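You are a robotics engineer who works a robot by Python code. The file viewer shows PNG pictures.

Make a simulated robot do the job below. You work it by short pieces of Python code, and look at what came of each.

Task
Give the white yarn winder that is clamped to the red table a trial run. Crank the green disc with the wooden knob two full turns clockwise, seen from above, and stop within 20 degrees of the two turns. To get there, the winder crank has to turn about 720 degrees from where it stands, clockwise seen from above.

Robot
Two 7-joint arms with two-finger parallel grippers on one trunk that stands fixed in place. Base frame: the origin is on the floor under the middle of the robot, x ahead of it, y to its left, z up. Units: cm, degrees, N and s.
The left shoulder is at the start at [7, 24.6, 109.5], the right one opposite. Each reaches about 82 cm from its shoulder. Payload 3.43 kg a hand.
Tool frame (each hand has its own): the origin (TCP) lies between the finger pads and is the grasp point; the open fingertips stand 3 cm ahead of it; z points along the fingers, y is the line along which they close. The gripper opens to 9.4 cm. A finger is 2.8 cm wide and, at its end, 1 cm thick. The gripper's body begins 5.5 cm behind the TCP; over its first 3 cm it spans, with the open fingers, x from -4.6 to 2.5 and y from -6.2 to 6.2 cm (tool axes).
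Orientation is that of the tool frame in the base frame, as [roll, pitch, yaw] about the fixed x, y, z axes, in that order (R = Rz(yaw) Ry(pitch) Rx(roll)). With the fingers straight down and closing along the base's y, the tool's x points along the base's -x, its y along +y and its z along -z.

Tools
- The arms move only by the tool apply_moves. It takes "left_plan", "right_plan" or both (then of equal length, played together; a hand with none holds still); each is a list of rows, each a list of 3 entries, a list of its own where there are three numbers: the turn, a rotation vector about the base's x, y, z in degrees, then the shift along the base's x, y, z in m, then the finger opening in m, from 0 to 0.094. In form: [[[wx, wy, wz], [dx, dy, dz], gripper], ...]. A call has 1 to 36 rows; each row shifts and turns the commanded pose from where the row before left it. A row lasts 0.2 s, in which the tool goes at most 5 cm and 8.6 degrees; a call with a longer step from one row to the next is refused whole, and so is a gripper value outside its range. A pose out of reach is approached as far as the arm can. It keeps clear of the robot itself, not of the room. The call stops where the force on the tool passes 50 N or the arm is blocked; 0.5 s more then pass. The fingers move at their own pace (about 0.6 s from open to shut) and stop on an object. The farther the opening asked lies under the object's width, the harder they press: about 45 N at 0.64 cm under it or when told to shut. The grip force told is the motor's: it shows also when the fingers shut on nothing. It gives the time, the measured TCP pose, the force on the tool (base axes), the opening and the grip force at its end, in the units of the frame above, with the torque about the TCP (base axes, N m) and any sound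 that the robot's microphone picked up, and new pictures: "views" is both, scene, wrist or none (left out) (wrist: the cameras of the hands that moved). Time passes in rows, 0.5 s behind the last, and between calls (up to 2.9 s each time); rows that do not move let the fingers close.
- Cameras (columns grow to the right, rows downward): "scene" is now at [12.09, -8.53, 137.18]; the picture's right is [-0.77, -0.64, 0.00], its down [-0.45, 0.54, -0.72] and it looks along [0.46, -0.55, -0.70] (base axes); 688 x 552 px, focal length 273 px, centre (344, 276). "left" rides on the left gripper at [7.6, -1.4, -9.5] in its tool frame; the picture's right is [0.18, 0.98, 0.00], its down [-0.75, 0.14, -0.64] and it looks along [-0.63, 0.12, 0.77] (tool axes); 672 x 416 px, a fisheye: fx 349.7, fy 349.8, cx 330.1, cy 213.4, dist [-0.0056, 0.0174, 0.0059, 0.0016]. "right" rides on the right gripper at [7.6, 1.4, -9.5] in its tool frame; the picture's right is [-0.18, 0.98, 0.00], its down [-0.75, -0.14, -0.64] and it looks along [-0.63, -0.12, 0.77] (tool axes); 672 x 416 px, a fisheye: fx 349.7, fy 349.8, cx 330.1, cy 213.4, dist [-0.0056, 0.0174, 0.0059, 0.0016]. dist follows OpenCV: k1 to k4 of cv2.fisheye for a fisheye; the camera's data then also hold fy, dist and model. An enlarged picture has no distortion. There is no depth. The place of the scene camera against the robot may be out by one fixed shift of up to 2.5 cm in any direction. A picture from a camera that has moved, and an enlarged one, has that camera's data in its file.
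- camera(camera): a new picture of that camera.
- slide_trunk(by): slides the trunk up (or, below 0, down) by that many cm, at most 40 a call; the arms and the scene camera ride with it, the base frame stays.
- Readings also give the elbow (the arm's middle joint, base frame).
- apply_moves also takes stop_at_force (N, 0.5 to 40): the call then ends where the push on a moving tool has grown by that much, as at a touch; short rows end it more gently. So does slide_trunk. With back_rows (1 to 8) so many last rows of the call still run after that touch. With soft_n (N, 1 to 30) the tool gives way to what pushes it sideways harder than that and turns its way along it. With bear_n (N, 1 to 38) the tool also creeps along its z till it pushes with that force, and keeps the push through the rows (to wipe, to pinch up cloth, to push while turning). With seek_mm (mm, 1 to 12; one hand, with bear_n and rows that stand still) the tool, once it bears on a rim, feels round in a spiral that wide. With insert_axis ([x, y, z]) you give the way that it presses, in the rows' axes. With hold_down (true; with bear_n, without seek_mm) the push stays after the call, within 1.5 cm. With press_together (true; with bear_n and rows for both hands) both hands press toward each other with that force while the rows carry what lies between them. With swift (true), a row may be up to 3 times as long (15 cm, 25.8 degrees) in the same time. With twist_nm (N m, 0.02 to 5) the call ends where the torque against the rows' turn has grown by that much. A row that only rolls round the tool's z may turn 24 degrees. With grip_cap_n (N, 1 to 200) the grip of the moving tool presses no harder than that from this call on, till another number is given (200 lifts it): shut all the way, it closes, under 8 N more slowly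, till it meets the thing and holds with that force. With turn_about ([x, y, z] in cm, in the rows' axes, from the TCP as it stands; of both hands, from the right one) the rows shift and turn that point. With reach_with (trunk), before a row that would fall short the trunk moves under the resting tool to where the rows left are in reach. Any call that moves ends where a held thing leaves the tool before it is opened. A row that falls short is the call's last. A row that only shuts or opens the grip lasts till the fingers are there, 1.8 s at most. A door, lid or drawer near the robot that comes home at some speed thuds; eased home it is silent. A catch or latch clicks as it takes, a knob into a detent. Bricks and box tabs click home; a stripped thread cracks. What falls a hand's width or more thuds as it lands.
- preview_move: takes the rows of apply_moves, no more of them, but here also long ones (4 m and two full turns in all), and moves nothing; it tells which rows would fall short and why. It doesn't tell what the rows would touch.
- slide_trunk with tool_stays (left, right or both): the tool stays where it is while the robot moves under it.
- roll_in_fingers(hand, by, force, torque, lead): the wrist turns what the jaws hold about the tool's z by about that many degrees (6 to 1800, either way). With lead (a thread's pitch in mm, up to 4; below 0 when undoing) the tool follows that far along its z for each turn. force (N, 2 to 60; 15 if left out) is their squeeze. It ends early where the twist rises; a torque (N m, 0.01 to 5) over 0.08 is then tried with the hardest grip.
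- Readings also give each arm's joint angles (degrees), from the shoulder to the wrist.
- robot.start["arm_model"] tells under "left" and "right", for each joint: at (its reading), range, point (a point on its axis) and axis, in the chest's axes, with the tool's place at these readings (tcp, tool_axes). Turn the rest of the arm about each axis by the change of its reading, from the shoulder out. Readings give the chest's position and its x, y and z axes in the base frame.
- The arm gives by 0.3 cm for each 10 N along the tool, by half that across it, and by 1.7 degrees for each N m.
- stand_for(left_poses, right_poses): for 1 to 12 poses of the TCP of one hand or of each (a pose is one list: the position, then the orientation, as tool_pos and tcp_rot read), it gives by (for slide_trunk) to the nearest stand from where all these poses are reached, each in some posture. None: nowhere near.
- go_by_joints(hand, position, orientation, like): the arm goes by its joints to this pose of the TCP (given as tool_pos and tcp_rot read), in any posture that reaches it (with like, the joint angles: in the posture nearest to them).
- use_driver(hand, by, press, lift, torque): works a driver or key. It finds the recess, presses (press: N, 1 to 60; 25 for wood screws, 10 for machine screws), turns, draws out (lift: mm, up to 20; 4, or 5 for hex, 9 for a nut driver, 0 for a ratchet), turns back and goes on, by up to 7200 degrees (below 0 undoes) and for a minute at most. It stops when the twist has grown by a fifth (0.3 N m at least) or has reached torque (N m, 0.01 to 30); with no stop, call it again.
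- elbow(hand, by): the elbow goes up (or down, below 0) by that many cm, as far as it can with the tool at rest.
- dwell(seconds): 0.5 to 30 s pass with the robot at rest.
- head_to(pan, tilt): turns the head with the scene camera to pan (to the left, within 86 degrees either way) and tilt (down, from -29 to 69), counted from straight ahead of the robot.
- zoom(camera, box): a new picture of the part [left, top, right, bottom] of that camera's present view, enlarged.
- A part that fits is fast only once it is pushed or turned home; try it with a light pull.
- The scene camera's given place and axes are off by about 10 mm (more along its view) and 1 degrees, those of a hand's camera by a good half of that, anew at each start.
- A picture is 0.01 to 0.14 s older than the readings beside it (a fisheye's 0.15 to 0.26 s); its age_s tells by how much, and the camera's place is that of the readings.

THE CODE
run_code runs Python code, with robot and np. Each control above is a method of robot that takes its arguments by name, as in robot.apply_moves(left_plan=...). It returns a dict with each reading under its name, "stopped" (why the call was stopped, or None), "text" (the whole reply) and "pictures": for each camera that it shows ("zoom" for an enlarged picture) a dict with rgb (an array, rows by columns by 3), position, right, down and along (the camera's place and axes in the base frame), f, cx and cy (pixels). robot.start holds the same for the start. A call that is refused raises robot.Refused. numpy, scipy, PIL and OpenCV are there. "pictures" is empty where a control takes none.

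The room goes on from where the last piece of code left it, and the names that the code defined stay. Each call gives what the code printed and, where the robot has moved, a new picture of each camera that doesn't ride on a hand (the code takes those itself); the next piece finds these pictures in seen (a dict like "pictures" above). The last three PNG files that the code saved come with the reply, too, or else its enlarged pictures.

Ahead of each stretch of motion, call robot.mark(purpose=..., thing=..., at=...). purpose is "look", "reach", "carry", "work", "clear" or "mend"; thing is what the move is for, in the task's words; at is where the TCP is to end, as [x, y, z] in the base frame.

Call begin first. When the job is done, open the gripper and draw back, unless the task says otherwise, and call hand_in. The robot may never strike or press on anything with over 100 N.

Request:
begin()

```text
The code runs in /workdir/runs/start0.
time_s: 0.0
left_tool_pos: [54.8, -5.81, 106.23]
left_tcp_rot: [180.0, 0.1, -180.0]
left_contact_force: [0.0, 0.6, 0.4]
left_torque: [0.0, -0.01, 0.0]
left_finger_gap: 9.39
left_finger_force: 0.0
left_joint angles: [119.4, -5.7, 68.8, 51.2, 91.1, 111.5, -164.4]
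left_elbow: [32.72, 18.87, 122.71]
right_tool_pos: [32.71, -43.42, 103.7]
right_tcp_rot: [180.0, 0.1, -180.0]
right_contact_force: [-0.7, -1.0, -0.8]
right_torque: [0.02, 0.01, 0.0]
right_finger_gap: 9.38
right_finger_force: 0.0
right_joint angles: [169.6, -14.4, -44.7, 124.8, 39.8, -69.9, -35.3]
right_elbow: [14.13, -19.56, 137.04]
trunk travel left (down, up): [-67.5, 16.5]
chest position: [-0.02, -0.0, 109.56]
chest axes: [[1.0, 0.0002, -0.0001], [-0.0002, 1.0, 0.0001], [0.0001, -0.0001, 1.0]]
head pan, tilt: [-50.3, 44.2]
at 0 s; pictures: scene
```

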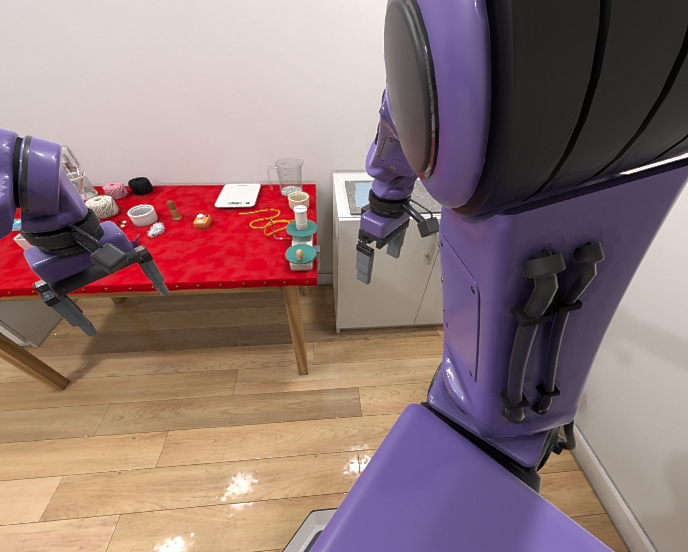

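```python
import json
from PIL import Image
print({k:v for k,v in robot.start.items() if k not in('pictures','text')})
p=robot.start['pictures']['scene']
print({k:v for k,v in p.items() if k!='rgb'})
z1=robot.zoom(camera='scene',box=[255,180,355,290])
print(z1['text'])
zz=z1['pictures']['zoom']; print({k:v for k,v in zz.items() if k!='rgb'}, zz['rgb'].shape)
Image.fromarray(zz['rgb']).save('z1.png')
r=robot.camera(camera='right'); Image.fromarray(r['pictures']['right']['rgb']).save('r0.png')
l=robot.camera(camera='left'); Image.fromarray(l['pictures']['left']['rgb']).save('l0.png')
print({k:v for k,v in r['pictures']['right'].items() if k!='rgb'})
```

```text
{'stopped': None, 'time_s': 0.0, 'left_tool_pos': [54.8, -5.81, 106.23], 'left_tcp_rot': [180.0, 0.1, -180.0], 'left_contact_force': [0.0, 0.6, 0.4], 'left_torque': [0.0, -0.01, 0.0], 'left_finger_gap': 9.39, 'left_finger_force': 0.0, 'left_joint angles': [119.4, -5.7, 68.8, 51.2, 91.1, 111.5, -164.4], 'left_elbow': [32.72, 18.87, 122.71], 'right_tool_pos': [32.71, -43.42, 103.7], 'right_tcp_rot': [180.0, 0.1, -180.0], 'right_contact_force': [-0.7, -1.0, -0.8], 'right_torque': [0.02, 0.01, 0.0], 'right_finger_gap': 9.38, 'right_finger_force': 0.0, 'right_joint angles': [169.6, -14.4, -44.7, 124.8, 39.8, -69.9, -35.3], 'right_elbow': [14.13, -19.56, 137.04], 'trunk travel left (down, up)': [-67.5, 16.5], 'chest position': [-0.02, -0.0, 109.56], 'chest axes': [[1.0, 0.0002, -0.0001], [-0.0002, 1.0, 0.0001], [0.0001, -0.0001, 1.0]], 'head pan, tilt': [-50.3, 44.2], 'arm_model': {'left': {'at': [119.41, -5.71, 68.76, 51.25, 91.11, 111.48, -164.45], 'range': [[-66.0, 170.0], [-23.0, 147.0], [-147.0, 147.0], [2.0, 144.0], [-164.0, 164.0], [-164.0, 164.0], [-172.0, 172.0]], 'point': [[6.99, 17.72, 0.01], [6.99, 24.64, 0.0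], [14.51, 23.78, 4.25], [32.37, 19.01, 13.09], [40.81, 12.1, 15.15], [54.87, -5.77, 15.71], [54.87, -5.77, 10.21]], 'axis': [[0.0, -1.0, 0.0001], [-0.4912, 0.0001, 0.871], [-0.8667, 0.0995, -0.4888], [0.4893, 0.3604, -0.7942], [-0.6183, 0.7856, -0.0245], [0.2315, 0.8345, 0.5001], [0.0, 0.0001, 1.0]], 'slides': [False, False, False, False, False, False, False], 'tcp': [54.87, -5.77, -3.29], 'tool_axes': [[-1.0, -0.0008, 0.0], [-0.0008, 1.0, -0.0001], [0.0, -0.0001, -1.0]]}, 'right': {'at': [169.6, -14.44, -44.69, 124.82, 39.75, -69.92, -35.25], 'range': [[-66.0, 170.0], [-23.0, 147.0], [-147.0, 147.0], [2.0, 144.0], [-164.0, 164.0], [-164.0, 164.0], [-172.0, 172.0]], 'point': [[6.99, -17.69, 0.01], [6.99, -24.61, 0.01], [8.5, -22.45, 8.28], [14.21, -19.41, 27.72], [21.23, -27.46, 24.68], [32.61, -43.42, 13.14], [32.61, -43.42, 7.64]], 'axis': [[0.0, -1.0, 0.0001], [0.9836, 0.0, -0.1804], [0.1747, 0.2495, 0.9525], [0.6598, 0.6884, -0.3013], [0.5003, -0.7016, -0.5074], [-0.4995, -0.7073, -0.5002], [0.0003, -0.0001, -1.0]], 'slides': [False, False, False, False, False, False, False], 'tcp': [32.61, -43.42, -5.86], 'tool_axes': [[-1.0, -0.0003, -0.0003], [-0.0002, 1.0, -0.0001], [0.0003, -0.0001, -1.0]]}}}
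{'position': array([ 12.09,  -8.53, 137.18]), 'right': array([-0.769 , -0.6392,  0.    ]), 'down': array([-0.4457,  0.5362, -0.7168]), 'along': array([ 0.4582, -0.5512, -0.6973]), 'f': 273.0, 'cx': 344.0, 'cy': 276.0, 'age_s': 0.02}
5.02 times; it has an f, cx and cy of its own
{'position': array([ 12.09,  -8.53, 137.18]), 'right': array([-0.769 , -0.6392,  0.    ]), 'down': array([-0.4457,  0.5362, -0.7168]), 'along': array([ 0.4582, -0.5512, -0.6973]), 'f': 1369.9, 'cx': 539.7, 'cy': 481.7, 'age_s': 0.02} (552, 688, 3)
{'position': array([ 24.95, -41.93, 113.07]), 'right': array([1.846e-01, 9.828e-01, 5.000e-04]), 'down': array([ 0.7528, -0.1417,  0.6427]), 'along': array([ 0.6318, -0.1183, -0.7661]), 'f': 349.7, 'cx': 330.1, 'cy': 213.4, 'fy': 349.8, 'dist': array([-0.0056,  0.0174,  0.0059,  0.0016]), 'model': 'fisheye', 'age_s': 0.178}
at 0 s; pictures: z1.png, r0.png, l0.png
```

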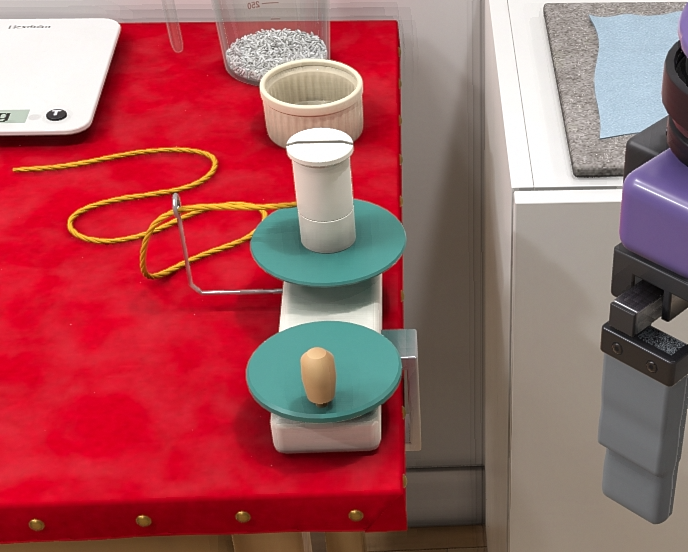

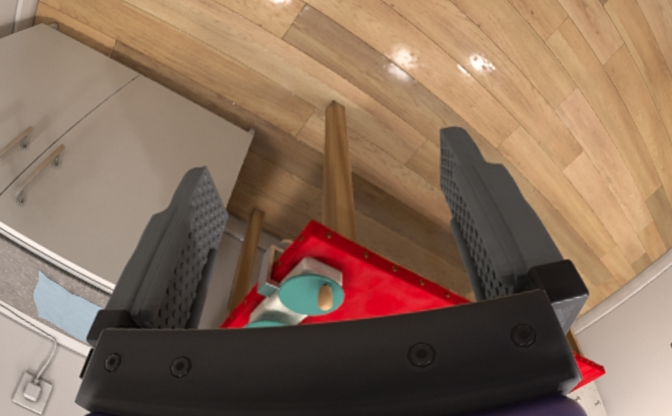

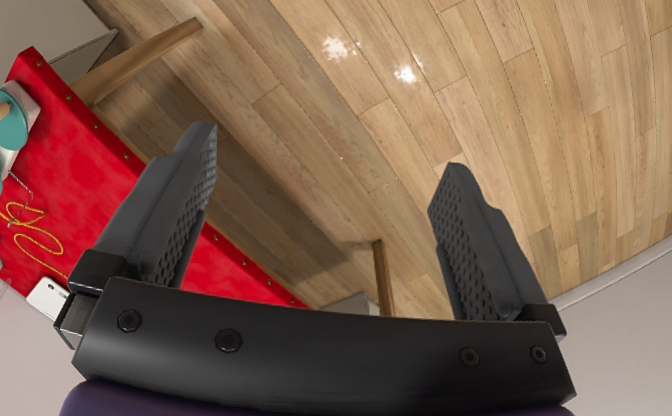

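```python
P={}
def info(p): return {k:(np.round(v,4).tolist() if isinstance(v,np.ndarray) else v) for k,v in p.items() if k!='rgb'}
def zoom(cam,box,name):
    z=robot.zoom(camera=cam,box=box); p=z['pictures']['zoom']; P[name]=p
    Image.fromarray(p['rgb']).save(name+'.png'); print(name,z['text'],info(p),p['rgb'].shape); return p
zoom('scene',[275,232,330,276],'s1')
zoom('right',[255,245,367,335],'r1')
zoom('left',[0,60,112,170],'l1')
```

```text
s1 12.51 times; it has an f, cx and cy of its own {'position': [12.09, -8.53, 137.18], 'right': [-0.769, -0.6392, 0.0], 'down': [-0.4457, 0.5362, -0.7168], 'along': [0.4582, -0.5512, -0.6973], 'f': 3414.7, 'cx': 863.1, 'cy': 551.2, 'age_s': 0.02} (552, 688, 3)
r1 5.68 times; it has an f, cx and cy of its own {'position': [24.95, -41.93, 113.07], 'right': [0.1846, 0.9828, 0.0005], 'down': [0.7528, -0.1417, 0.6427], 'along': [0.6318, -0.1183, -0.7661], 'f': 1986.9, 'cx': 452.6, 'cy': -120.4, 'age_s': 0.178} (672, 672, 3)
l1 2.56 times; it has an f, cx and cy of its own {'position': [47.32, -7.1, 115.64], 'right': [-0.1849, 0.9827, 0.0002], 'down': [0.7531, 0.1415, 0.6426], 'along': [0.6314, 0.119, -0.7662], 'f': 895.9, 'cx': 1319.4, 'cy': 706.8, 'age_s': 0.189} (672, 672, 3)
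at 0 s; pictures: s1.png, r1.png, l1.png
```

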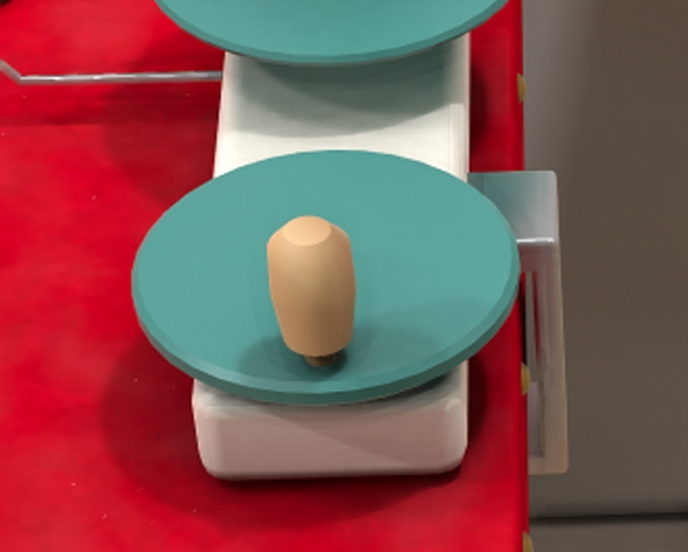

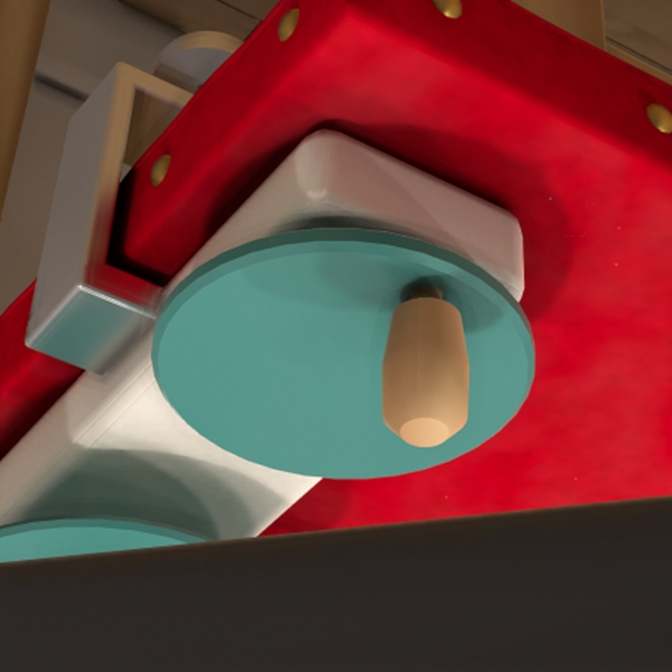

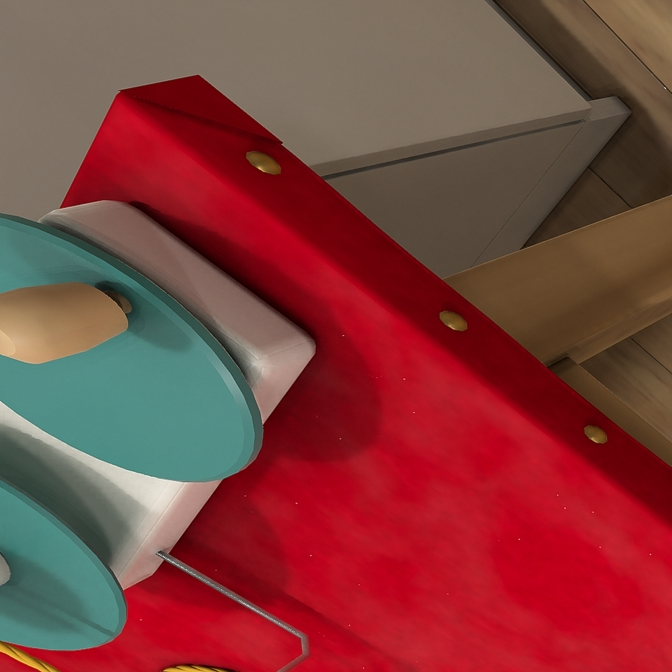

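```python
def ray(p,u,v):
    d=p['along']+p['right']*(u-p['cx'])/p['f']+p['down']*(v-p['cy'])/p['f']
    return np.array(p['position'],float), d/np.linalg.norm(d)
def tri(obs):
    A=np.zeros((3,3));b=np.zeros(3);R=[ray(P[n],u,v) for n,u,v in obs]
    for o,d in R:
        M=np.eye(3)-np.outer(d,d);A+=M;b+=M@o
    x=np.linalg.solve(A,b)
    return x,[round(float(np.linalg.norm(np.cross(x-o,d))),2) for o,d in R]
def onz(p,u,v,z):
    o,d=ray(p,u,v); return o+d*(z-o[2])/d[2]
def proj(p,X):
    d=np.array(X)-p['position']; w=d@p['along']
    return np.array([p['cx']+p['f']*(d@p['right'])/w,p['cy']+p['f']*(d@p['down'])/w])
print('top',tri([('s1',308,231),('r1',424,432)]))
print('foot',tri([('s1',319,361),('r1',422,292),('l1',122,303)]))
print('foot r,l',tri([('r1',422,292),('l1',122,303)]))
print('foot s,r',tri([('s1',319,361),('r1',422,292)]))
print('foot s,l',tri([('s1',319,361),('l1',122,303)]))
import cv2
def teal(p):
    hsv=cv2.cvtColor(p['rgb'],cv2.COLOR_RGB2HSV)
    return ((hsv[...,0]>72)&(hsv[...,0]<98)&(hsv[...,1]>70)).astype(np.uint8)
def circ(pts):
    pts=np.array(pts);A=np.c_[2*pts[:,:2],np.ones(len(pts))];s=np.linalg.lstsq(A,(pts[:,:2]**2).sum(1),rcond=None)[0]
    r=np.sqrt(s[2]+s[0]**2+s[1]**2); return s[:2],r,np.std(np.linalg.norm(pts[:,:2]-s[:2],axis=1)-r)
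s_pts=[(133,280),(160,212),(230,167),(330,150),(430,167),(495,208),(519,260),(495,330),(420,380),(320,395),(220,378),(155,335)]
r_pts=[(153,355),(175,415),(250,463),(350,478),(450,460),(515,410),(533,360),(505,305),(430,255),(330,238),(240,252),(175,300)]
for z in (78,79,80,81,82,83,84):
    print(z,circ([onz(P['s1'],*q,z) for q in s_pts]),circ([onz(P['r1'],*q,z) for q in r_pts]))
```

```text
top (array([ 63.92141462, -49.80655879,  85.37200059]), [0.35, 0.35])
foot (array([ 65.75805942, -50.48590466,  79.54980786]), [0.49, 0.5, 0.26])
foot r,l (array([ 65.95315398, -50.34288217,  79.67468185]), [0.3, 0.3])
foot s,r (array([ 64.59547559, -50.05826644,  80.68094678]), [0.37, 0.37])
foot s,l (array([ 66.30332364, -51.4343007 ,  78.38059518]), [0.04, 0.04])
78 (array([ 69.25397927, -54.48195422]), np.float64(5.255568305479667), np.float64(0.16088947435584072)) (array([ 71.37524536, -53.91670051]), np.float64(5.596608693916206), np.float64(0.09994711511034066))
79 (array([ 68.28804518, -53.70547645]), np.float64(5.166761811639159), np.float64(0.15817082828696874)) (array([ 70.05145736, -53.57490694]), np.float64(5.437024756251259), np.float64(0.09709718311404028))
80 (array([ 67.3221111 , -52.92899868]), np.float64(5.077955317798662), np.float64(0.1554521822180952)) (array([ 68.72766935, -53.23311337]), np.float64(5.277440818586297), np.float64(0.0942472511177384))
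81 (array([ 66.35617701, -52.15252092]), np.float64(4.989148823958542), np.float64(0.15273353614922408)) (array([ 67.40388135, -52.8913198 ]), np.float64(5.117856880922072), np.float64(0.09139731912143877))
82 (array([ 65.39024292, -51.37604315]), np.float64(4.900342330117799), np.float64(0.15001489008035074)) (array([ 66.08009334, -52.54952623]), np.float64(4.958272943256455), np.float64(0.08854738712513706))
83 (array([ 64.42430883, -50.59956539]), np.float64(4.811535836277438), np.float64(0.14729624401148028)) (array([ 64.75630533, -52.20773266]), np.float64(4.798689005590445), np.float64(0.08569745512883797))
84 (array([ 63.45837475, -49.82308762]), np.float64(4.72272934243695), np.float64(0.14457759794260608)) (array([ 63.43251733, -51.86593909]), np.float64(4.639105067926158), np.float64(0.08284752313253495))
at 0 s; pictures: none, as the robot has not moved
```

```python
from scipy.spatial.transform import Rotation as Rot
P['z1']=zz
zoom('scene',[275,200,330,250],'s2')
def Rtool(tilt,az):
    t=np.radians(tilt)
    z=np.array([np.sin(t),0,-np.cos(t)]);x=np.array([-np.cos(t),0,-np.sin(t)]);y=np.cross(z,x)
    return Rot.from_euler('z',az,degrees=True).as_matrix()@np.c_[x,y,z]
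def eul(R): return Rot.from_matrix(R).as_euler('xyz',degrees=True)
def Rof(e): return Rot.from_euler('xyz',e,degrees=True).as_matrix()
def rows_line(p0,R0,p1,R1,g0,g1,n,ease=True):
    w=Rot.from_matrix(R1@R0.T).as_rotvec(degrees=True); d=(np.array(p1)-np.array(p0))/100
    t=np.linspace(0,1,n+1); s=(0.5-0.5*np.cos(np.pi*t)) if ease else t
    return [[(w*(s[i+1]-s[i])).tolist(),(d*(s[i+1]-s[i])).tolist(),float(g0+(g1-g0)*s[i+1])] for i in range(n)]
p0=np.array(robot.start['right_tool_pos']);R0=Rof(robot.start['right_tcp_rot'])
K=np.array([65.9,-50.3,83.0]);C=np.array([69.2,-53.3,83.0])
for tilt,az in((50,-25),(45,-25),(50,-35),(55,-25)):
    R1=Rtool(tilt,az); G=K-1.5*R1[:,2]; pre=G-9*R1[:,2]
    rows=rows_line(p0,R0,pre,R1,.094,.06,12)+rows_line(pre,R1,G,R1,.06,.06,3)
    v=K-C; a=np.radians(-np.arange(0,361,20)); pts=[Rot.from_euler('z',x).apply(v) for x in a]
    rows+=[[[0,0,0],((pts[i+1]-pts[i])/100).tolist(),.06] for i in range(len(a)-1)]
    pv=robot.preview_move(right_plan=rows); print(tilt,az,pv['text'])
    print({k:v for k,v in pv.items() if k not in('text','pictures')})
```

```text
s2 11.04 times; it has an f, cx and cy of its own {'position': [12.09, -8.53, 137.18], 'right': [-0.769, -0.6392, 0.0], 'down': [-0.4457, 0.5362, -0.7168], 'along': [0.4582, -0.5512, -0.6973], 'f': 3013.7, 'cx': 802.2, 'cy': 839.0, 'age_s': 0.02} (552, 688, 3)
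50 -25 every row is in reach
{'stopped': None, 'every row is in reach': ''}
45 -25 every row is in reach
{'stopped': None, 'every row is in reach': ''}
50 -35 every row is in reach
{'stopped': None, 'every row is in reach': ''}
55 -25 every row is in reach
{'stopped': None, 'every row is in reach': ''}
at 0 s; pictures: scene, s2.png
```

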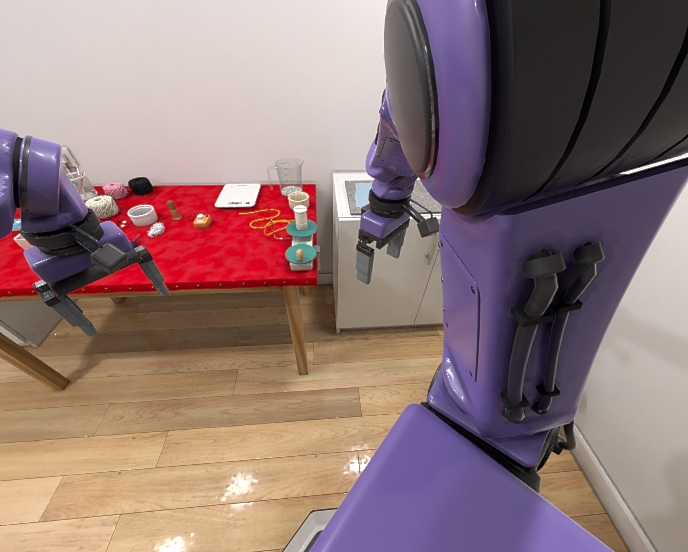

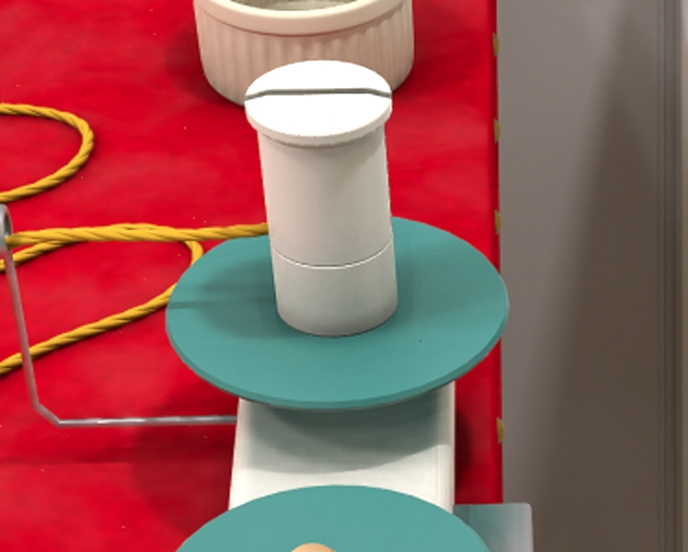

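```python
sp=[(167,310),(185,270),(230,238),(400,217),(470,245),(507,305),(480,360),(410,395),(330,402),(240,388),(185,352)]
rp=[(0,531),(50,521),(100,519),(150,524),(200,540)]
lp=[(0,478),(50,505),(100,555),(126,605),(115,640),(70,650),(20,643)]
for z in (80,81,82,83,84):
    print(z,circ([onz(P['s2'],*q,z) for q in sp]),circ([onz(P['l1'],*q,z) for q in lp]), onz(P['r1'],100,519,z))
lq=[(0,214),(60,228),(130,270),(200,335),(250,410),(250,460),(205,481),(130,472),(60,445),(0,405)]
for z in (79,80,81): print('crank l',z,circ([onz(P['l1'],*q,z) for q in lq]), onz(P['l1'],122,303,z),onz(P['r1'],422,292,z),onz(P['s1'],319,361,z))
# knob height per camera
for n,(f,t) in {'s1':((319,361),(308,231)),'r1':((422,292),(424,432))}.items():
    F=onz(P[n],*f,79.7); o,d=ray(P[n],*t); s=((F-o)[:2]@d[:2])/(d[:2]@d[:2]); print(n,F,o+s*d, 'diam',87*np.linalg.norm(o+s*d-o)/P[n]['f'])
```

```text
80 (array([ 77.8222919 , -63.49273337]), np.float64(5.6209959445499615), np.float64(0.16719554546823895)) (array([ 78.49069464, -63.71550964]), np.float64(6.038666812850401), np.float64(0.11101357362929963)) [ 74.68820756 -61.93118273  80.        ]
81 (array([ 76.67272401, -62.53151033]), np.float64(5.522692412817395), np.float64(0.16427152403647036)) (array([ 77.61609603, -62.12697121]), np.float64(5.86923171703304), np.float64(0.10789871466152987)) [ 73.18417951 -61.32636922  81.        ]
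82 (array([ 75.52315612, -61.57028729]), np.float64(5.4243888810825185), np.float64(0.16134750260470956)) (array([ 76.74149741, -60.53843278]), np.float64(5.699796621275617), np.float64(0.10478385569324213)) [ 71.68015146 -60.72155572  82.        ]
83 (array([ 74.37358823, -60.60906425]), np.float64(5.326085349348322), np.float64(0.15842348117294686)) (array([ 75.8668988 , -58.94989435]), np.float64(5.530361525517858), np.float64(0.10166899672495561)) [ 70.17612342 -60.11674221  83.        ]
84 (array([ 73.22402035, -59.64784122]), np.float64(5.227781817614494), np.float64(0.1554994597411812)) (array([ 74.99230018, -57.36135592]), np.float64(5.360926429760282), np.float64(0.09855413775666683)) [ 68.67209537 -59.5119287   84.        ]
crank l 79 (array([ 68.61596168, -53.68522164]), np.float64(5.545073186639863), np.float64(0.10940247882401177)) [ 66.02294216 -50.75117768  79.        ] [ 67.23171453 -50.69896191  79.        ] [ 65.68413936 -50.94237458  79.        ]
crank l 80 (array([ 68.03474002, -52.41379092]), np.float64(5.3937338529452274), np.float64(0.10641660331028387)) [ 65.51249068 -49.55982457  80.        ] [ 65.99068974 -50.44158116  80.        ] [ 64.76296131 -50.21338911  80.        ]
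crank l 81 (array([ 67.45351836, -51.14236019]), np.float64(5.242394519249708), np.float64(0.1034307277965527)) [ 65.00203921 -48.36847147  81.        ] [ 64.74966495 -50.18420042  81.        ] [ 63.84178325 -49.48440364  81.        ]
s1 [ 65.03931472 -50.43208475  79.7       ] [ 64.91686997 -50.58588896  83.92366442] diam 2.1910575987026895
r1 [ 66.36299717 -50.51879539  79.7       ] [ 66.38285806 -50.42189197  84.041444  ] diam 2.246161030451625
at 0 s; pictures: none, as the robot has not moved
```

```python
R1=Rtool(50,-35)
K=np.array([65.9,-50.3,83.2]); G=K-1.5*R1[:,2]; pre=G-9*R1[:,2]
rows=rows_line(p0,R0,pre,R1,.094,.06,13)
print(max(np.linalg.norm(r[0]) for r in rows),max(np.linalg.norm(r[1]) for r in rows),pre)
robot.mark(purpose='reach',thing='wooden knob of the yarn winder',at=pre.tolist())
res=robot.apply_moves(right_plan=rows,views='wrist')
print(res['text'])
P['w2']=res['pictures']['right']; Image.fromarray(P['w2']['rgb']).save('w2.png')
```

```text
7.2683875587029165 0.03619799130263137 [ 59.31117785 -45.68645706  89.9492699 ]
time_s: 3.5
left_tool_pos: [54.82, -5.83, 106.21]
left_tcp_rot: [180.0, 0.1, -180.0]
left_contact_force: [-0.6, 0.6, 0.6]
left_torque: [0.01, 0.0, 0.01]
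left_finger_gap: 9.39
left_finger_force: 0.1
left_joint angles: [119.4, -5.8, 68.7, 51.2, 91.1, 111.5, -164.5]
left_elbow: [32.72, 18.87, 122.71]
right_tool_pos: [59.37, -45.72, 89.87]
right_tcp_rot: [-179.7, 49.6, 145.0]
right_contact_force: [0.5, 0.0, 0.1]
right_torque: [-0.01, 0.03, 0.0]
right_finger_gap: 5.95
right_finger_force: 0.0
right_joint angles: [139.9, 19.5, -8.3, 104.5, 39.3, 29.5, -48.3]
right_elbow: [26.63, -34.62, 128.25]
right joints allow a turn about the tool's z of: [290.0, -210.0]
trunk travel left (down, up): [-67.5, 16.5]
chest position: [-0.02, -0.0, 109.56]
chest axes: [[1.0, 0.0, -0.0002], [0.0, 1.0, 0.0001], [0.0002, -0.0001, 1.0]]
head pan, tilt: [-50.3, 44.2]
at 3 s; pictures: scene, w2.png
```

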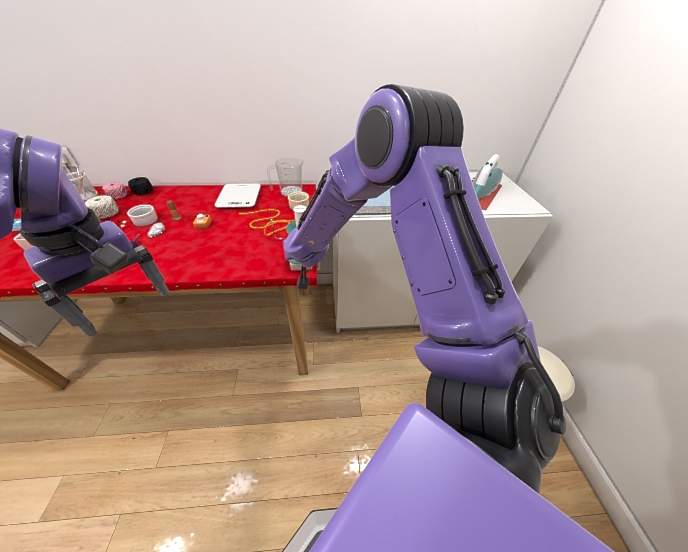

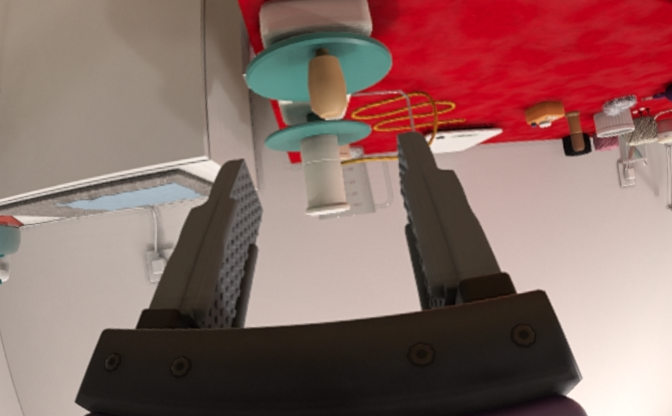

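```python
zoom('right',[235,0,405,170],'r2')
zoom('right',[200,110,470,380],'r2f')
zoom('left',[0,60,112,170],'l2')
```

```text
r2 3.23 times; it has an f, cx and cy of its own {'position': [50.22, -37.58, 90.07], 'right': [0.6624, 0.7366, 0.1367], 'down': [-0.0815, -0.1106, 0.9905], 'along': [0.7448, -0.6673, -0.0133], 'f': 1130.9, 'cx': 375.8, 'cy': 812.8, 'age_s': 0.195} (672, 672, 3)
r2f 2.17 times; it has an f, cx and cy of its own {'position': [50.22, -37.58, 90.07], 'right': [0.6624, 0.7366, 0.1367], 'down': [-0.0815, -0.1106, 0.9905], 'along': [0.7448, -0.6673, -0.0133], 'f': 758.9, 'cx': 322.3, 'cy': 250.2, 'age_s': 0.195} (672, 672, 3)
l2 2.56 times; it has an f, cx and cy of its own {'position': [47.34, -7.12, 115.62], 'right': [-0.1849, 0.9827, 0.0004], 'down': [0.7532, 0.1415, 0.6425], 'along': [0.6313, 0.1191, -0.7663], 'f': 895.9, 'cx': 1319.4, 'cy': 706.8, 'age_s': 0.173} (672, 672, 3)
at 3 s; pictures: r2.png, r2f.png, l2.png
```

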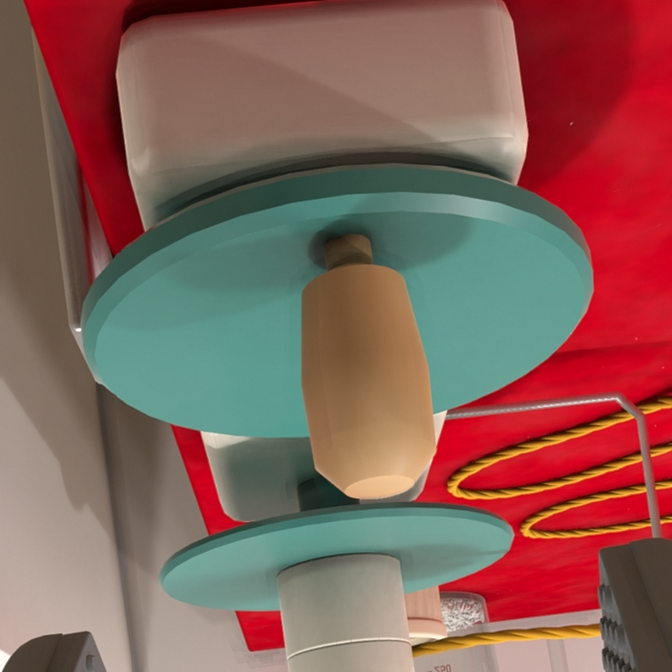

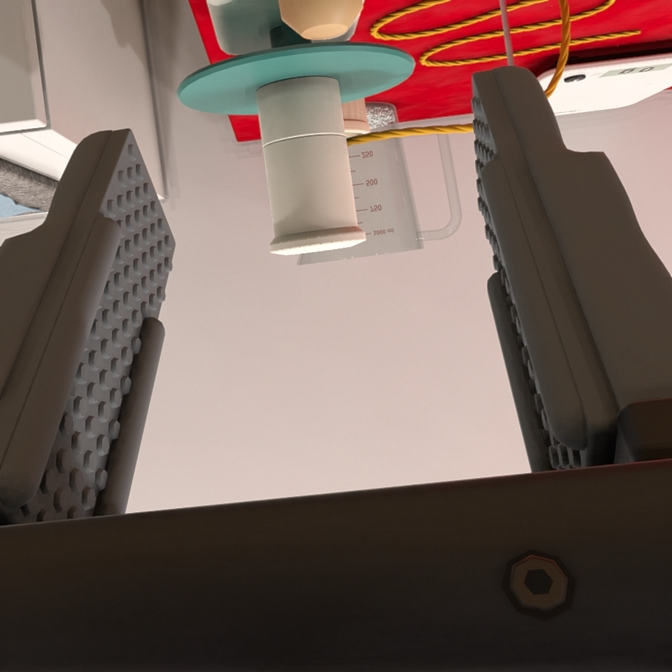

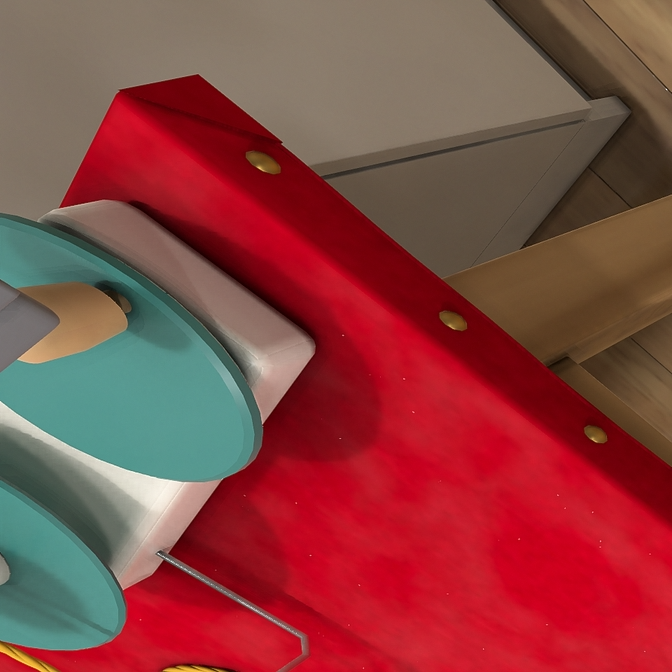

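```python
print('top',tri([('r2',380,487),('r1',424,432)]), tri([('r2',380,487),('r1',424,432),('s1',308,231)]))
print('foot',tri([('r2',348,246),('r1',422,292)]), tri([('r2',348,246),('r1',422,292),('l1',122,303)]))
zoom('right',[240,20,330,110],'r2a'); zoom('right',[310,20,400,110],'r2b')
im=P['r2']['rgb'].astype(float); g=im[...,1]; g=np.clip((g-70)*2.2,0,255).astype(np.uint8)
Image.fromarray(g[130:520,50:630]).resize((1160,780),Image.BICUBIC).save('enh.png')
```

```text
top (array([ 66.03692749, -50.42892373,  84.10308372]), [0.16, 0.16]) (array([ 65.08865473, -50.17295468,  84.39764848]), [0.33, 0.45, 0.52])
foot (array([ 66.18657681, -50.53436552,  79.62433715]), [0.17, 0.17]) (array([ 65.9404295 , -50.37628319,  79.64511684]), [0.07, 0.32, 0.29])
r2a 5.85 times; it has an f, cx and cy of its own {'position': [50.22, -37.58, 90.07], 'right': [0.6624, 0.7366, 0.1367], 'down': [-0.0815, -0.1106, 0.9905], 'along': [0.7448, -0.6673, -0.0133], 'f': 2046.4, 'cx': 638.0, 'cy': 1295.4, 'age_s': 0.195} (672, 672, 3)
r2b 5.98 times; it has an f, cx and cy of its own {'position': [50.22, -37.58, 90.07], 'right': [0.6624, 0.7366, 0.1367], 'down': [-0.0815, -0.1106, 0.9905], 'along': [0.7448, -0.6673, -0.0133], 'f': 2091.9, 'cx': 166.2, 'cy': 1310.2, 'age_s': 0.195} (672, 672, 3)
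at 3 s; pictures: r2a.png, r2b.png, enh.png
```

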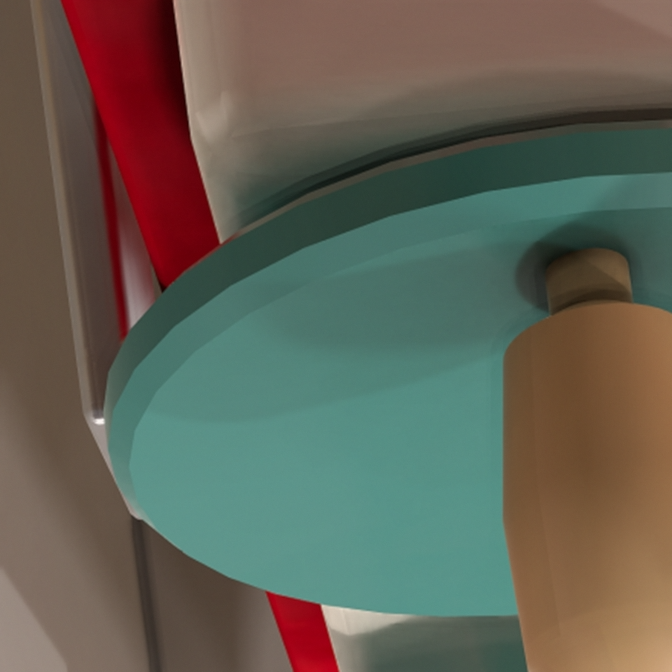

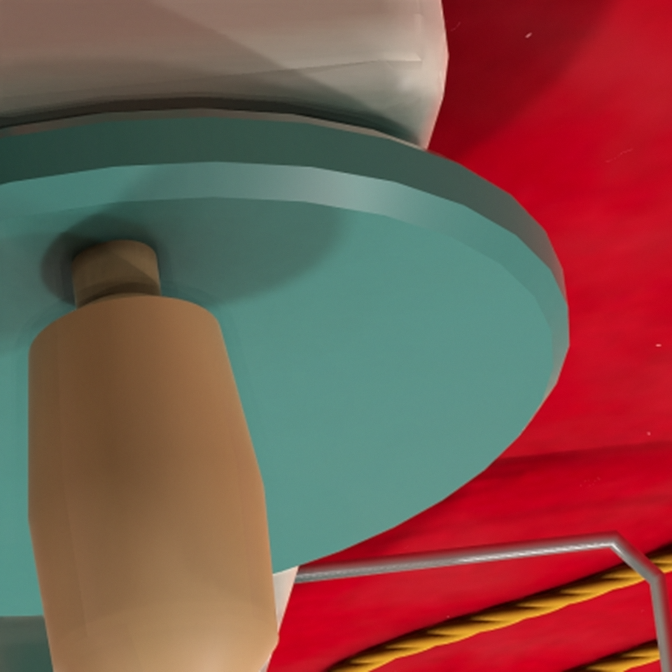

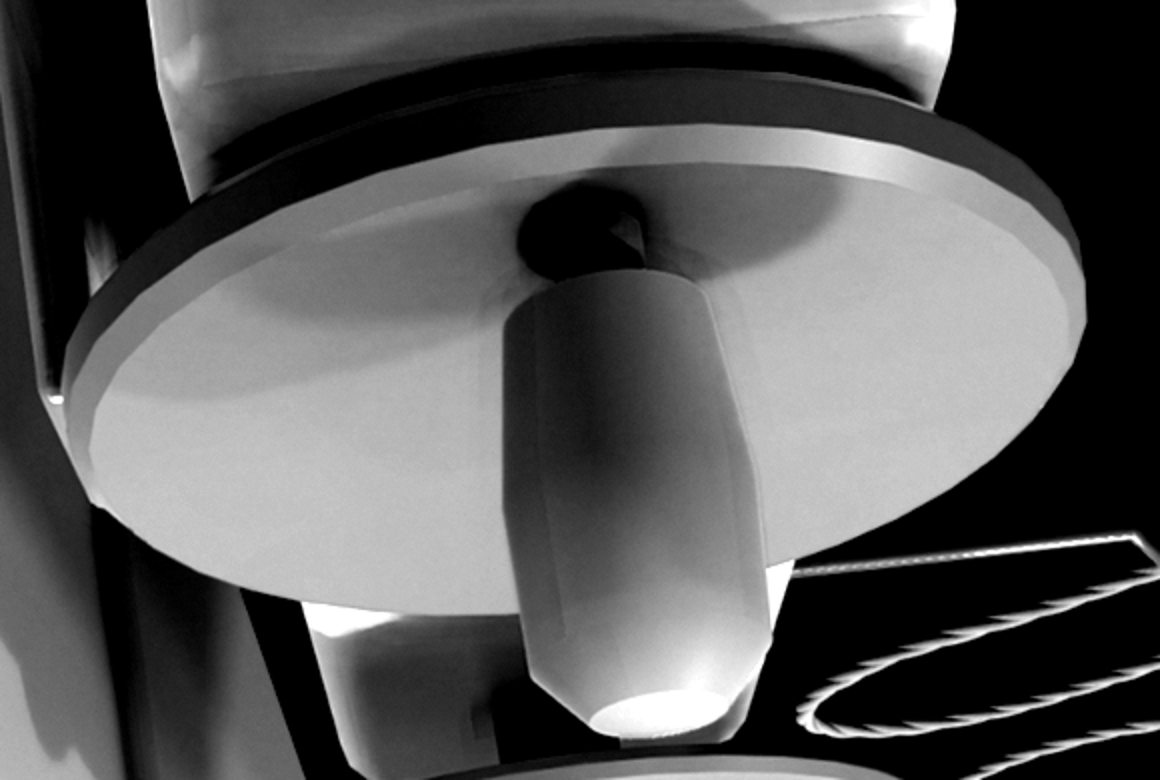

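```python
e=[(90,450),(105,395),(150,340),(230,280),(340,230),(480,187),(600,167),(700,162),(830,170),(930,197),(1020,245),(1068,315),(1050,390),(1000,450),(900,515),(800,558),(500,615),(400,612),(300,602),(200,573),(130,527)]
e=[(u/2+50,v/2+130) for u,v in e]
for z in (79.4,79.65,79.9):
    c,r,sd=circ([onz(P['r2'],*q,z) for q in e]); F=onz(P['r2b'],115,260,z)
    v=F[:2]-c; o,d=ray(P['r2'],380,487); s=((F-o)[:2]@d[:2])/(d[:2]@d[:2])
    print(z,c,r,sd,F,np.linalg.norm(v),np.degrees(np.arctan2(v[1],v[0])),'top',o+s*d)
r_top=[(163,360),(178,415),(250,463),(350,478),(450,460),(512,412),(526,360),(500,312),(430,268),(330,250),(240,263),(180,310)]
c,r,sd=circ([onz(P['r1'],*q,79.65) for q in r_top]);F=onz(P['r1'],422,292,79.65);v=F[:2]-c;print('r1',c,r,sd,np.linalg.norm(v),np.degrees(np.arctan2(v[1],v[0])))
s_top=[(142,275),(163,212),(230,167),(330,150),(430,167),(493,208),(511,258),(488,320),(418,368),(320,384),(222,367),(162,325)]
c,r,sd=circ([onz(P['s1'],*q,79.65) for q in s_top]);F=onz(P['s1'],319,358,79.65);v=F[:2]-c;print('s1',c,r,sd,np.linalg.norm(v),np.degrees(np.arctan2(v[1],v[0])))
# fingertip check against the camera model
Rm=Rof(res['right_tcp_rot']);T=np.array(res['right_tool_pos'])
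for sy in(-1,1):
    for sx in (-1.4,-0.7,0,0.7,1.4): print(sy,sx,proj(P['r2f'],T+Rm@np.array([sx,sy*5.95/2,3])))
# spindle disc
spd=[(162,580),(200,548),(280,520),(400,505),(480,512),(513,535),(490,560),(420,587),(270,609),(190,602)]
for z in (80.5,81,81.5,82): print(z,circ([onz(P['r2'],*q,z) for q in spd]))
```

```text
79.4 [ 69.27070563 -53.75166467] 5.368923071552468 0.032347223354989796 [ 66.19678199 -50.65628098  79.4       ] 4.3623854395021295 134.8006962334074 top [ 66.1776082  -50.67963795  83.89712858]
79.65 [ 68.8243442  -53.37275969] 5.243128247945951 0.03158932215173323 [ 65.82244315 -50.34990139  79.65      ] 4.2601739718475 134.800696233406 top [ 65.8037186  -50.3727111   84.04176005]
79.9 [ 68.37798277 -52.99385471] 5.117333424338086 0.030831420948477666 [ 65.4481043  -50.04352179  79.9       ] 4.157962504192815 134.80069623340668 top [ 65.429829   -50.06578425  84.18639153]
r1 [ 69.43370863 -53.38132466] 5.136466616353496 0.09129579595847521 4.1439835646492345 136.55467628405995
s1 [ 67.8307352 -53.3700505] 4.904930548623551 0.14451497544712477 3.876789503625665 133.32986019131812
-1 -1.4 [195.30842947 225.99314924]
-1 -0.7 [185.33210341 199.2325207 ]
-1 0 [174.76163547 170.87815816]
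-1 0.7 [163.54232031 140.78331931]
-1 1.4 [151.61252401 108.78267646]
1 -1.4 [483.79895449 182.78036722]
1 -0.7 [482.08814548 153.45678515]
1 0 [480.27052231 122.30238877]
1 0.7 [478.33575925  89.14019305]
1 1.4 [476.27215533  53.76964119]
80.5 (array([ 80.32222667, -64.72630683]), np.float64(6.545171737471079), np.float64(0.21279691305874748))
81 (array([ 78.74948755, -63.30800449]), np.float64(6.20320874178311), np.float64(0.20167899701597317))
81.5 (array([ 77.17674844, -61.88970215]), np.float64(5.861245746095828), np.float64(0.19056108097319258))
82 (array([ 75.60400932, -60.4713998 ]), np.float64(5.519282750406684), np.float64(0.17944316493041917))
at 3 s; pictures: none, as the robot has not moved
```

```python
K=np.array([66.15,-50.25,82.8]); G=K-1.8*R1[:,2]
rows=rows_line(pre,R1,G,R1,.06,.04,7)
robot.mark(purpose='reach',thing='wooden knob of the yarn winder',at=G.tolist())
res=robot.apply_moves(right_plan=rows,views='wrist')
print('\n'.join(l for l in res['text'].split('\n') if not l.startswith('left')))
P['w3']=res['pictures']['right']; Image.fromarray(P['w3']['rgb']).save('w3.png')
zoom('right',[190,40,470,320],'r3')
zoom('left',[0,60,112,170],'l3')
```

```text
time_s: 5.3
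right_tool_pos: [64.88, -49.42, 83.77]
right_tcp_rot: [-179.7, 49.6, 145.0]
right_contact_force: [0.2, -0.4, -0.1]
right_torque: [-0.02, -0.01, -0.02]
right_finger_gap: 4.07
right_finger_force: 0.2
right_joint angles: [121.8, 21.5, -5.6, 83.0, 43.0, 22.8, -48.7]
right_elbow: [31.37, -35.63, 121.23]
right joints allow a turn about the tool's z of: [290.0, -290.0]
trunk travel left (down, up): [-67.5, 16.5]
chest position: [-0.02, -0.01, 109.56]
chest axes: [[1.0, 0.0, -0.0002], [0.0, 1.0, 0.0003], [0.0002, -0.0003, 1.0]]
head pan, tilt: [-50.3, 44.2]
r3 2.07 times; it has an f, cx and cy of its own {'position': [55.74, -41.24, 84.15], 'right': [0.6662, 0.7329, 0.1383], 'down': [-0.0799, -0.1141, 0.9902], 'along': [0.7415, -0.6707, -0.0176], 'f': 723.4, 'cx': 336.0, 'cy': 423.3, 'age_s': 0.172} (672, 672, 3)
l3 2.56 times; it has an f, cx and cy of its own {'position': [47.34, -7.13, 115.62], 'right': [-0.1849, 0.9827, 0.0004], 'down': [0.753, 0.1414, 0.6426], 'along': [0.6315, 0.1192, -0.7662], 'f': 895.9, 'cx': 1319.4, 'cy': 706.8, 'age_s': 0.183} (672, 672, 3)
at 5 s; pictures: scene, w3.png, r3.png, l3.png
```

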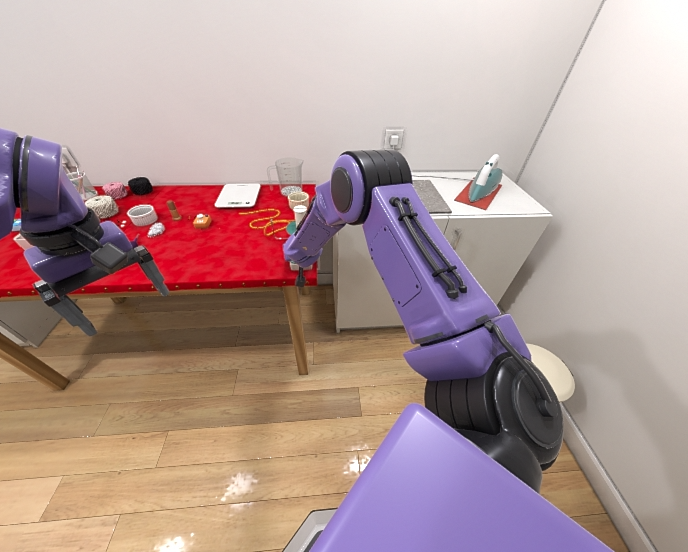

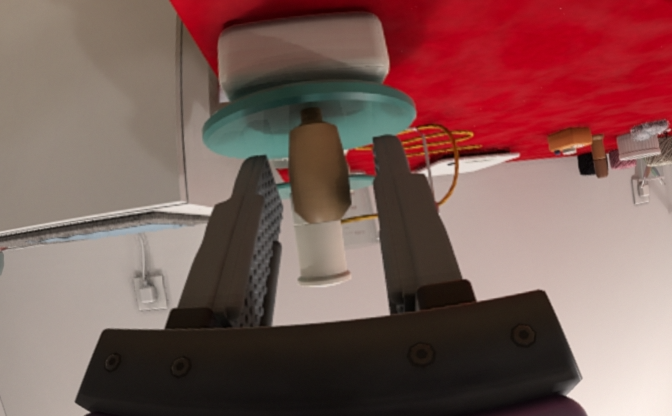

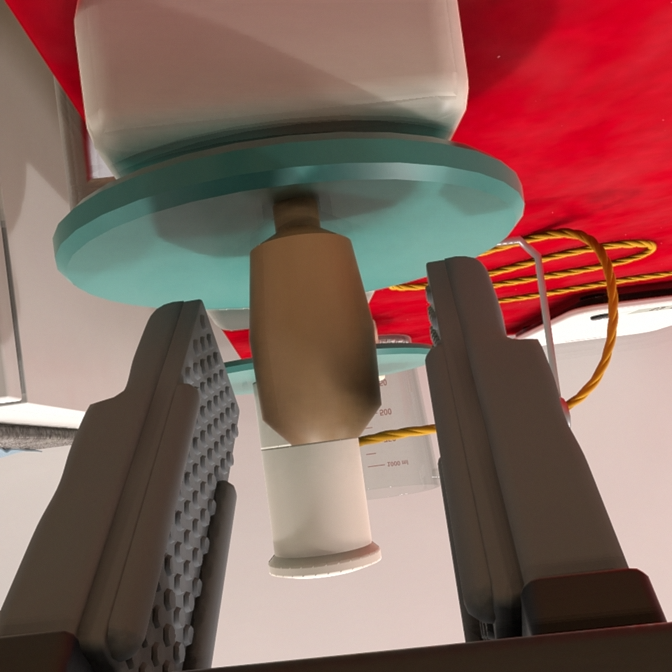

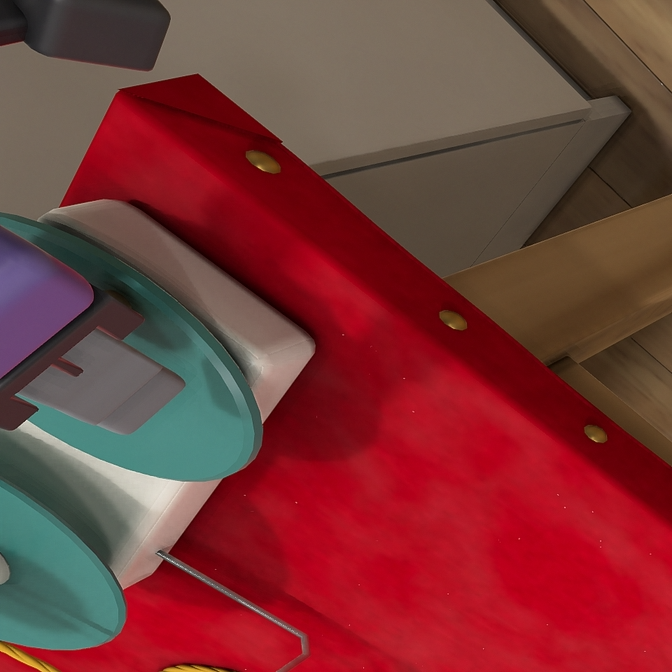

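```python
Rm=Rof(res['right_tcp_rot']);T=np.array(res['right_tool_pos'])
f1=tri([('r2b',115,260),('r3',296,197)]);f2=tri([('r2b',115,260),('r3',296,197),('r1',422,292)]);t1=tri([('r2',380,487),('r3',327,440),('r1',424,432)])
print(f1,f2,t1)
for X in(f1[0],f2[0],t1[0]): print(Rm.T@(X-T))
# distance by width ratio of the knob
w2=436-303; w3=380-251
print('r2 dist',np.linalg.norm(np.array([66,-50.45,83])-P['r2']['position']),'along',(np.array([66,-50.45,83])-P['r2']['position'])@P['r2']['along'],(np.array([66,-50.45,83])-P['r3']['position'])@P['r3']['along'])
for sy in(-1,1):
    for sx in (-1.4,1.4): print(sy,sx,proj(P['r3'],T+Rm@np.array([sx,sy*4.07/2,3])), proj(P['l3'],T+Rm@np.array([sx,sy*(4.07/2+1),3])))
print(proj(P['l3'],f2[0]),proj(P['l3'],t1[0]))
```

```text
(array([ 65.81780197, -50.45469333,  79.58127612]), [0.09, 0.09]) (array([ 66.06751339, -50.56170865,  79.59244427]), [0.1, 0.21, 0.28]) (array([ 65.7854811 , -50.39328447,  84.2080988 ]), [0.16, 0.16, 0.22])
[ 2.30734302 -0.29002169  3.75333535]
[ 2.12648151 -0.23343321  3.94832166]
[-1.17617175 -0.27420471  0.70748924]
r2 dist 21.555282415222493 along 20.435126000000004 13.805176999999999
-1 -1.4 [257.90541685 388.72496947] [-97.20236634 310.66005034]
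-1 1.4 [220.91118199 274.75081622] [-24.51433113 255.12913793]
1 -1.4 [445.5779797  360.00059843] [131.89810022 431.28017731]
1 1.4 [431.84221404 238.11850521] [193.29667639 377.40846994]
[112.15809158 309.48856681] [-27.35997173 342.88109241]
at 5 s; pictures: none, as the robot has not moved
```

```python
def show(res): print('\n'.join(l for l in res['text'].split('\n') if not l.startswith(('left','chest','head','trunk'))))
robot.mark(purpose='reach',thing='wooden knob of the yarn winder',at=G.tolist())
res=robot.apply_moves(right_plan=[[[0,0,0],[0,0,0],0.0]],grip_cap_n=20,views='wrist')
show(res)
zoom('right',[190,40,470,320],'r4')
zoom('left',[0,60,112,170],'l4')
```

```text
time_s: 7.1
right_tool_pos: [64.97, -49.44, 83.75]
right_tcp_rot: [-179.6, 49.7, 145.2]
right_contact_force: [-1.0, 0.4, 0.3]
right_mean force: [-0.53, 0.21, -0.22]
right_torque: [-0.05, 0.0, -0.02]
right_finger_gap: 2.17
right_finger_force: 17.5
right_joint angles: [121.9, 21.5, -5.6, 83.3, 42.5, 23.1, -48.5]
right_elbow: [31.12, -35.55, 121.27]
right joints allow a turn about the tool's z of: [290.0, -290.0]
r4 2.07 times; it has an f, cx and cy of its own {'position': [55.69, -41.19, 84.15], 'right': [0.6649, 0.7343, 0.1371], 'down': [-0.08, -0.1124, 0.9904], 'along': [0.7426, -0.6694, -0.016], 'f': 723.4, 'cx': 336.0, 'cy': 423.3, 'age_s': 0.189} (672, 672, 3)
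l4 2.56 times; it has an f, cx and cy of its own {'position': [47.36, -7.13, 115.61], 'right': [-0.185, 0.9827, 0.0006], 'down': [0.7533, 0.1413, 0.6424], 'along': [0.6312, 0.1193, -0.7664], 'f': 895.9, 'cx': 1319.4, 'cy': 706.8, 'age_s': 0.2} (672, 672, 3)
at 7 s; pictures: scene, r4.png, l4.png
```

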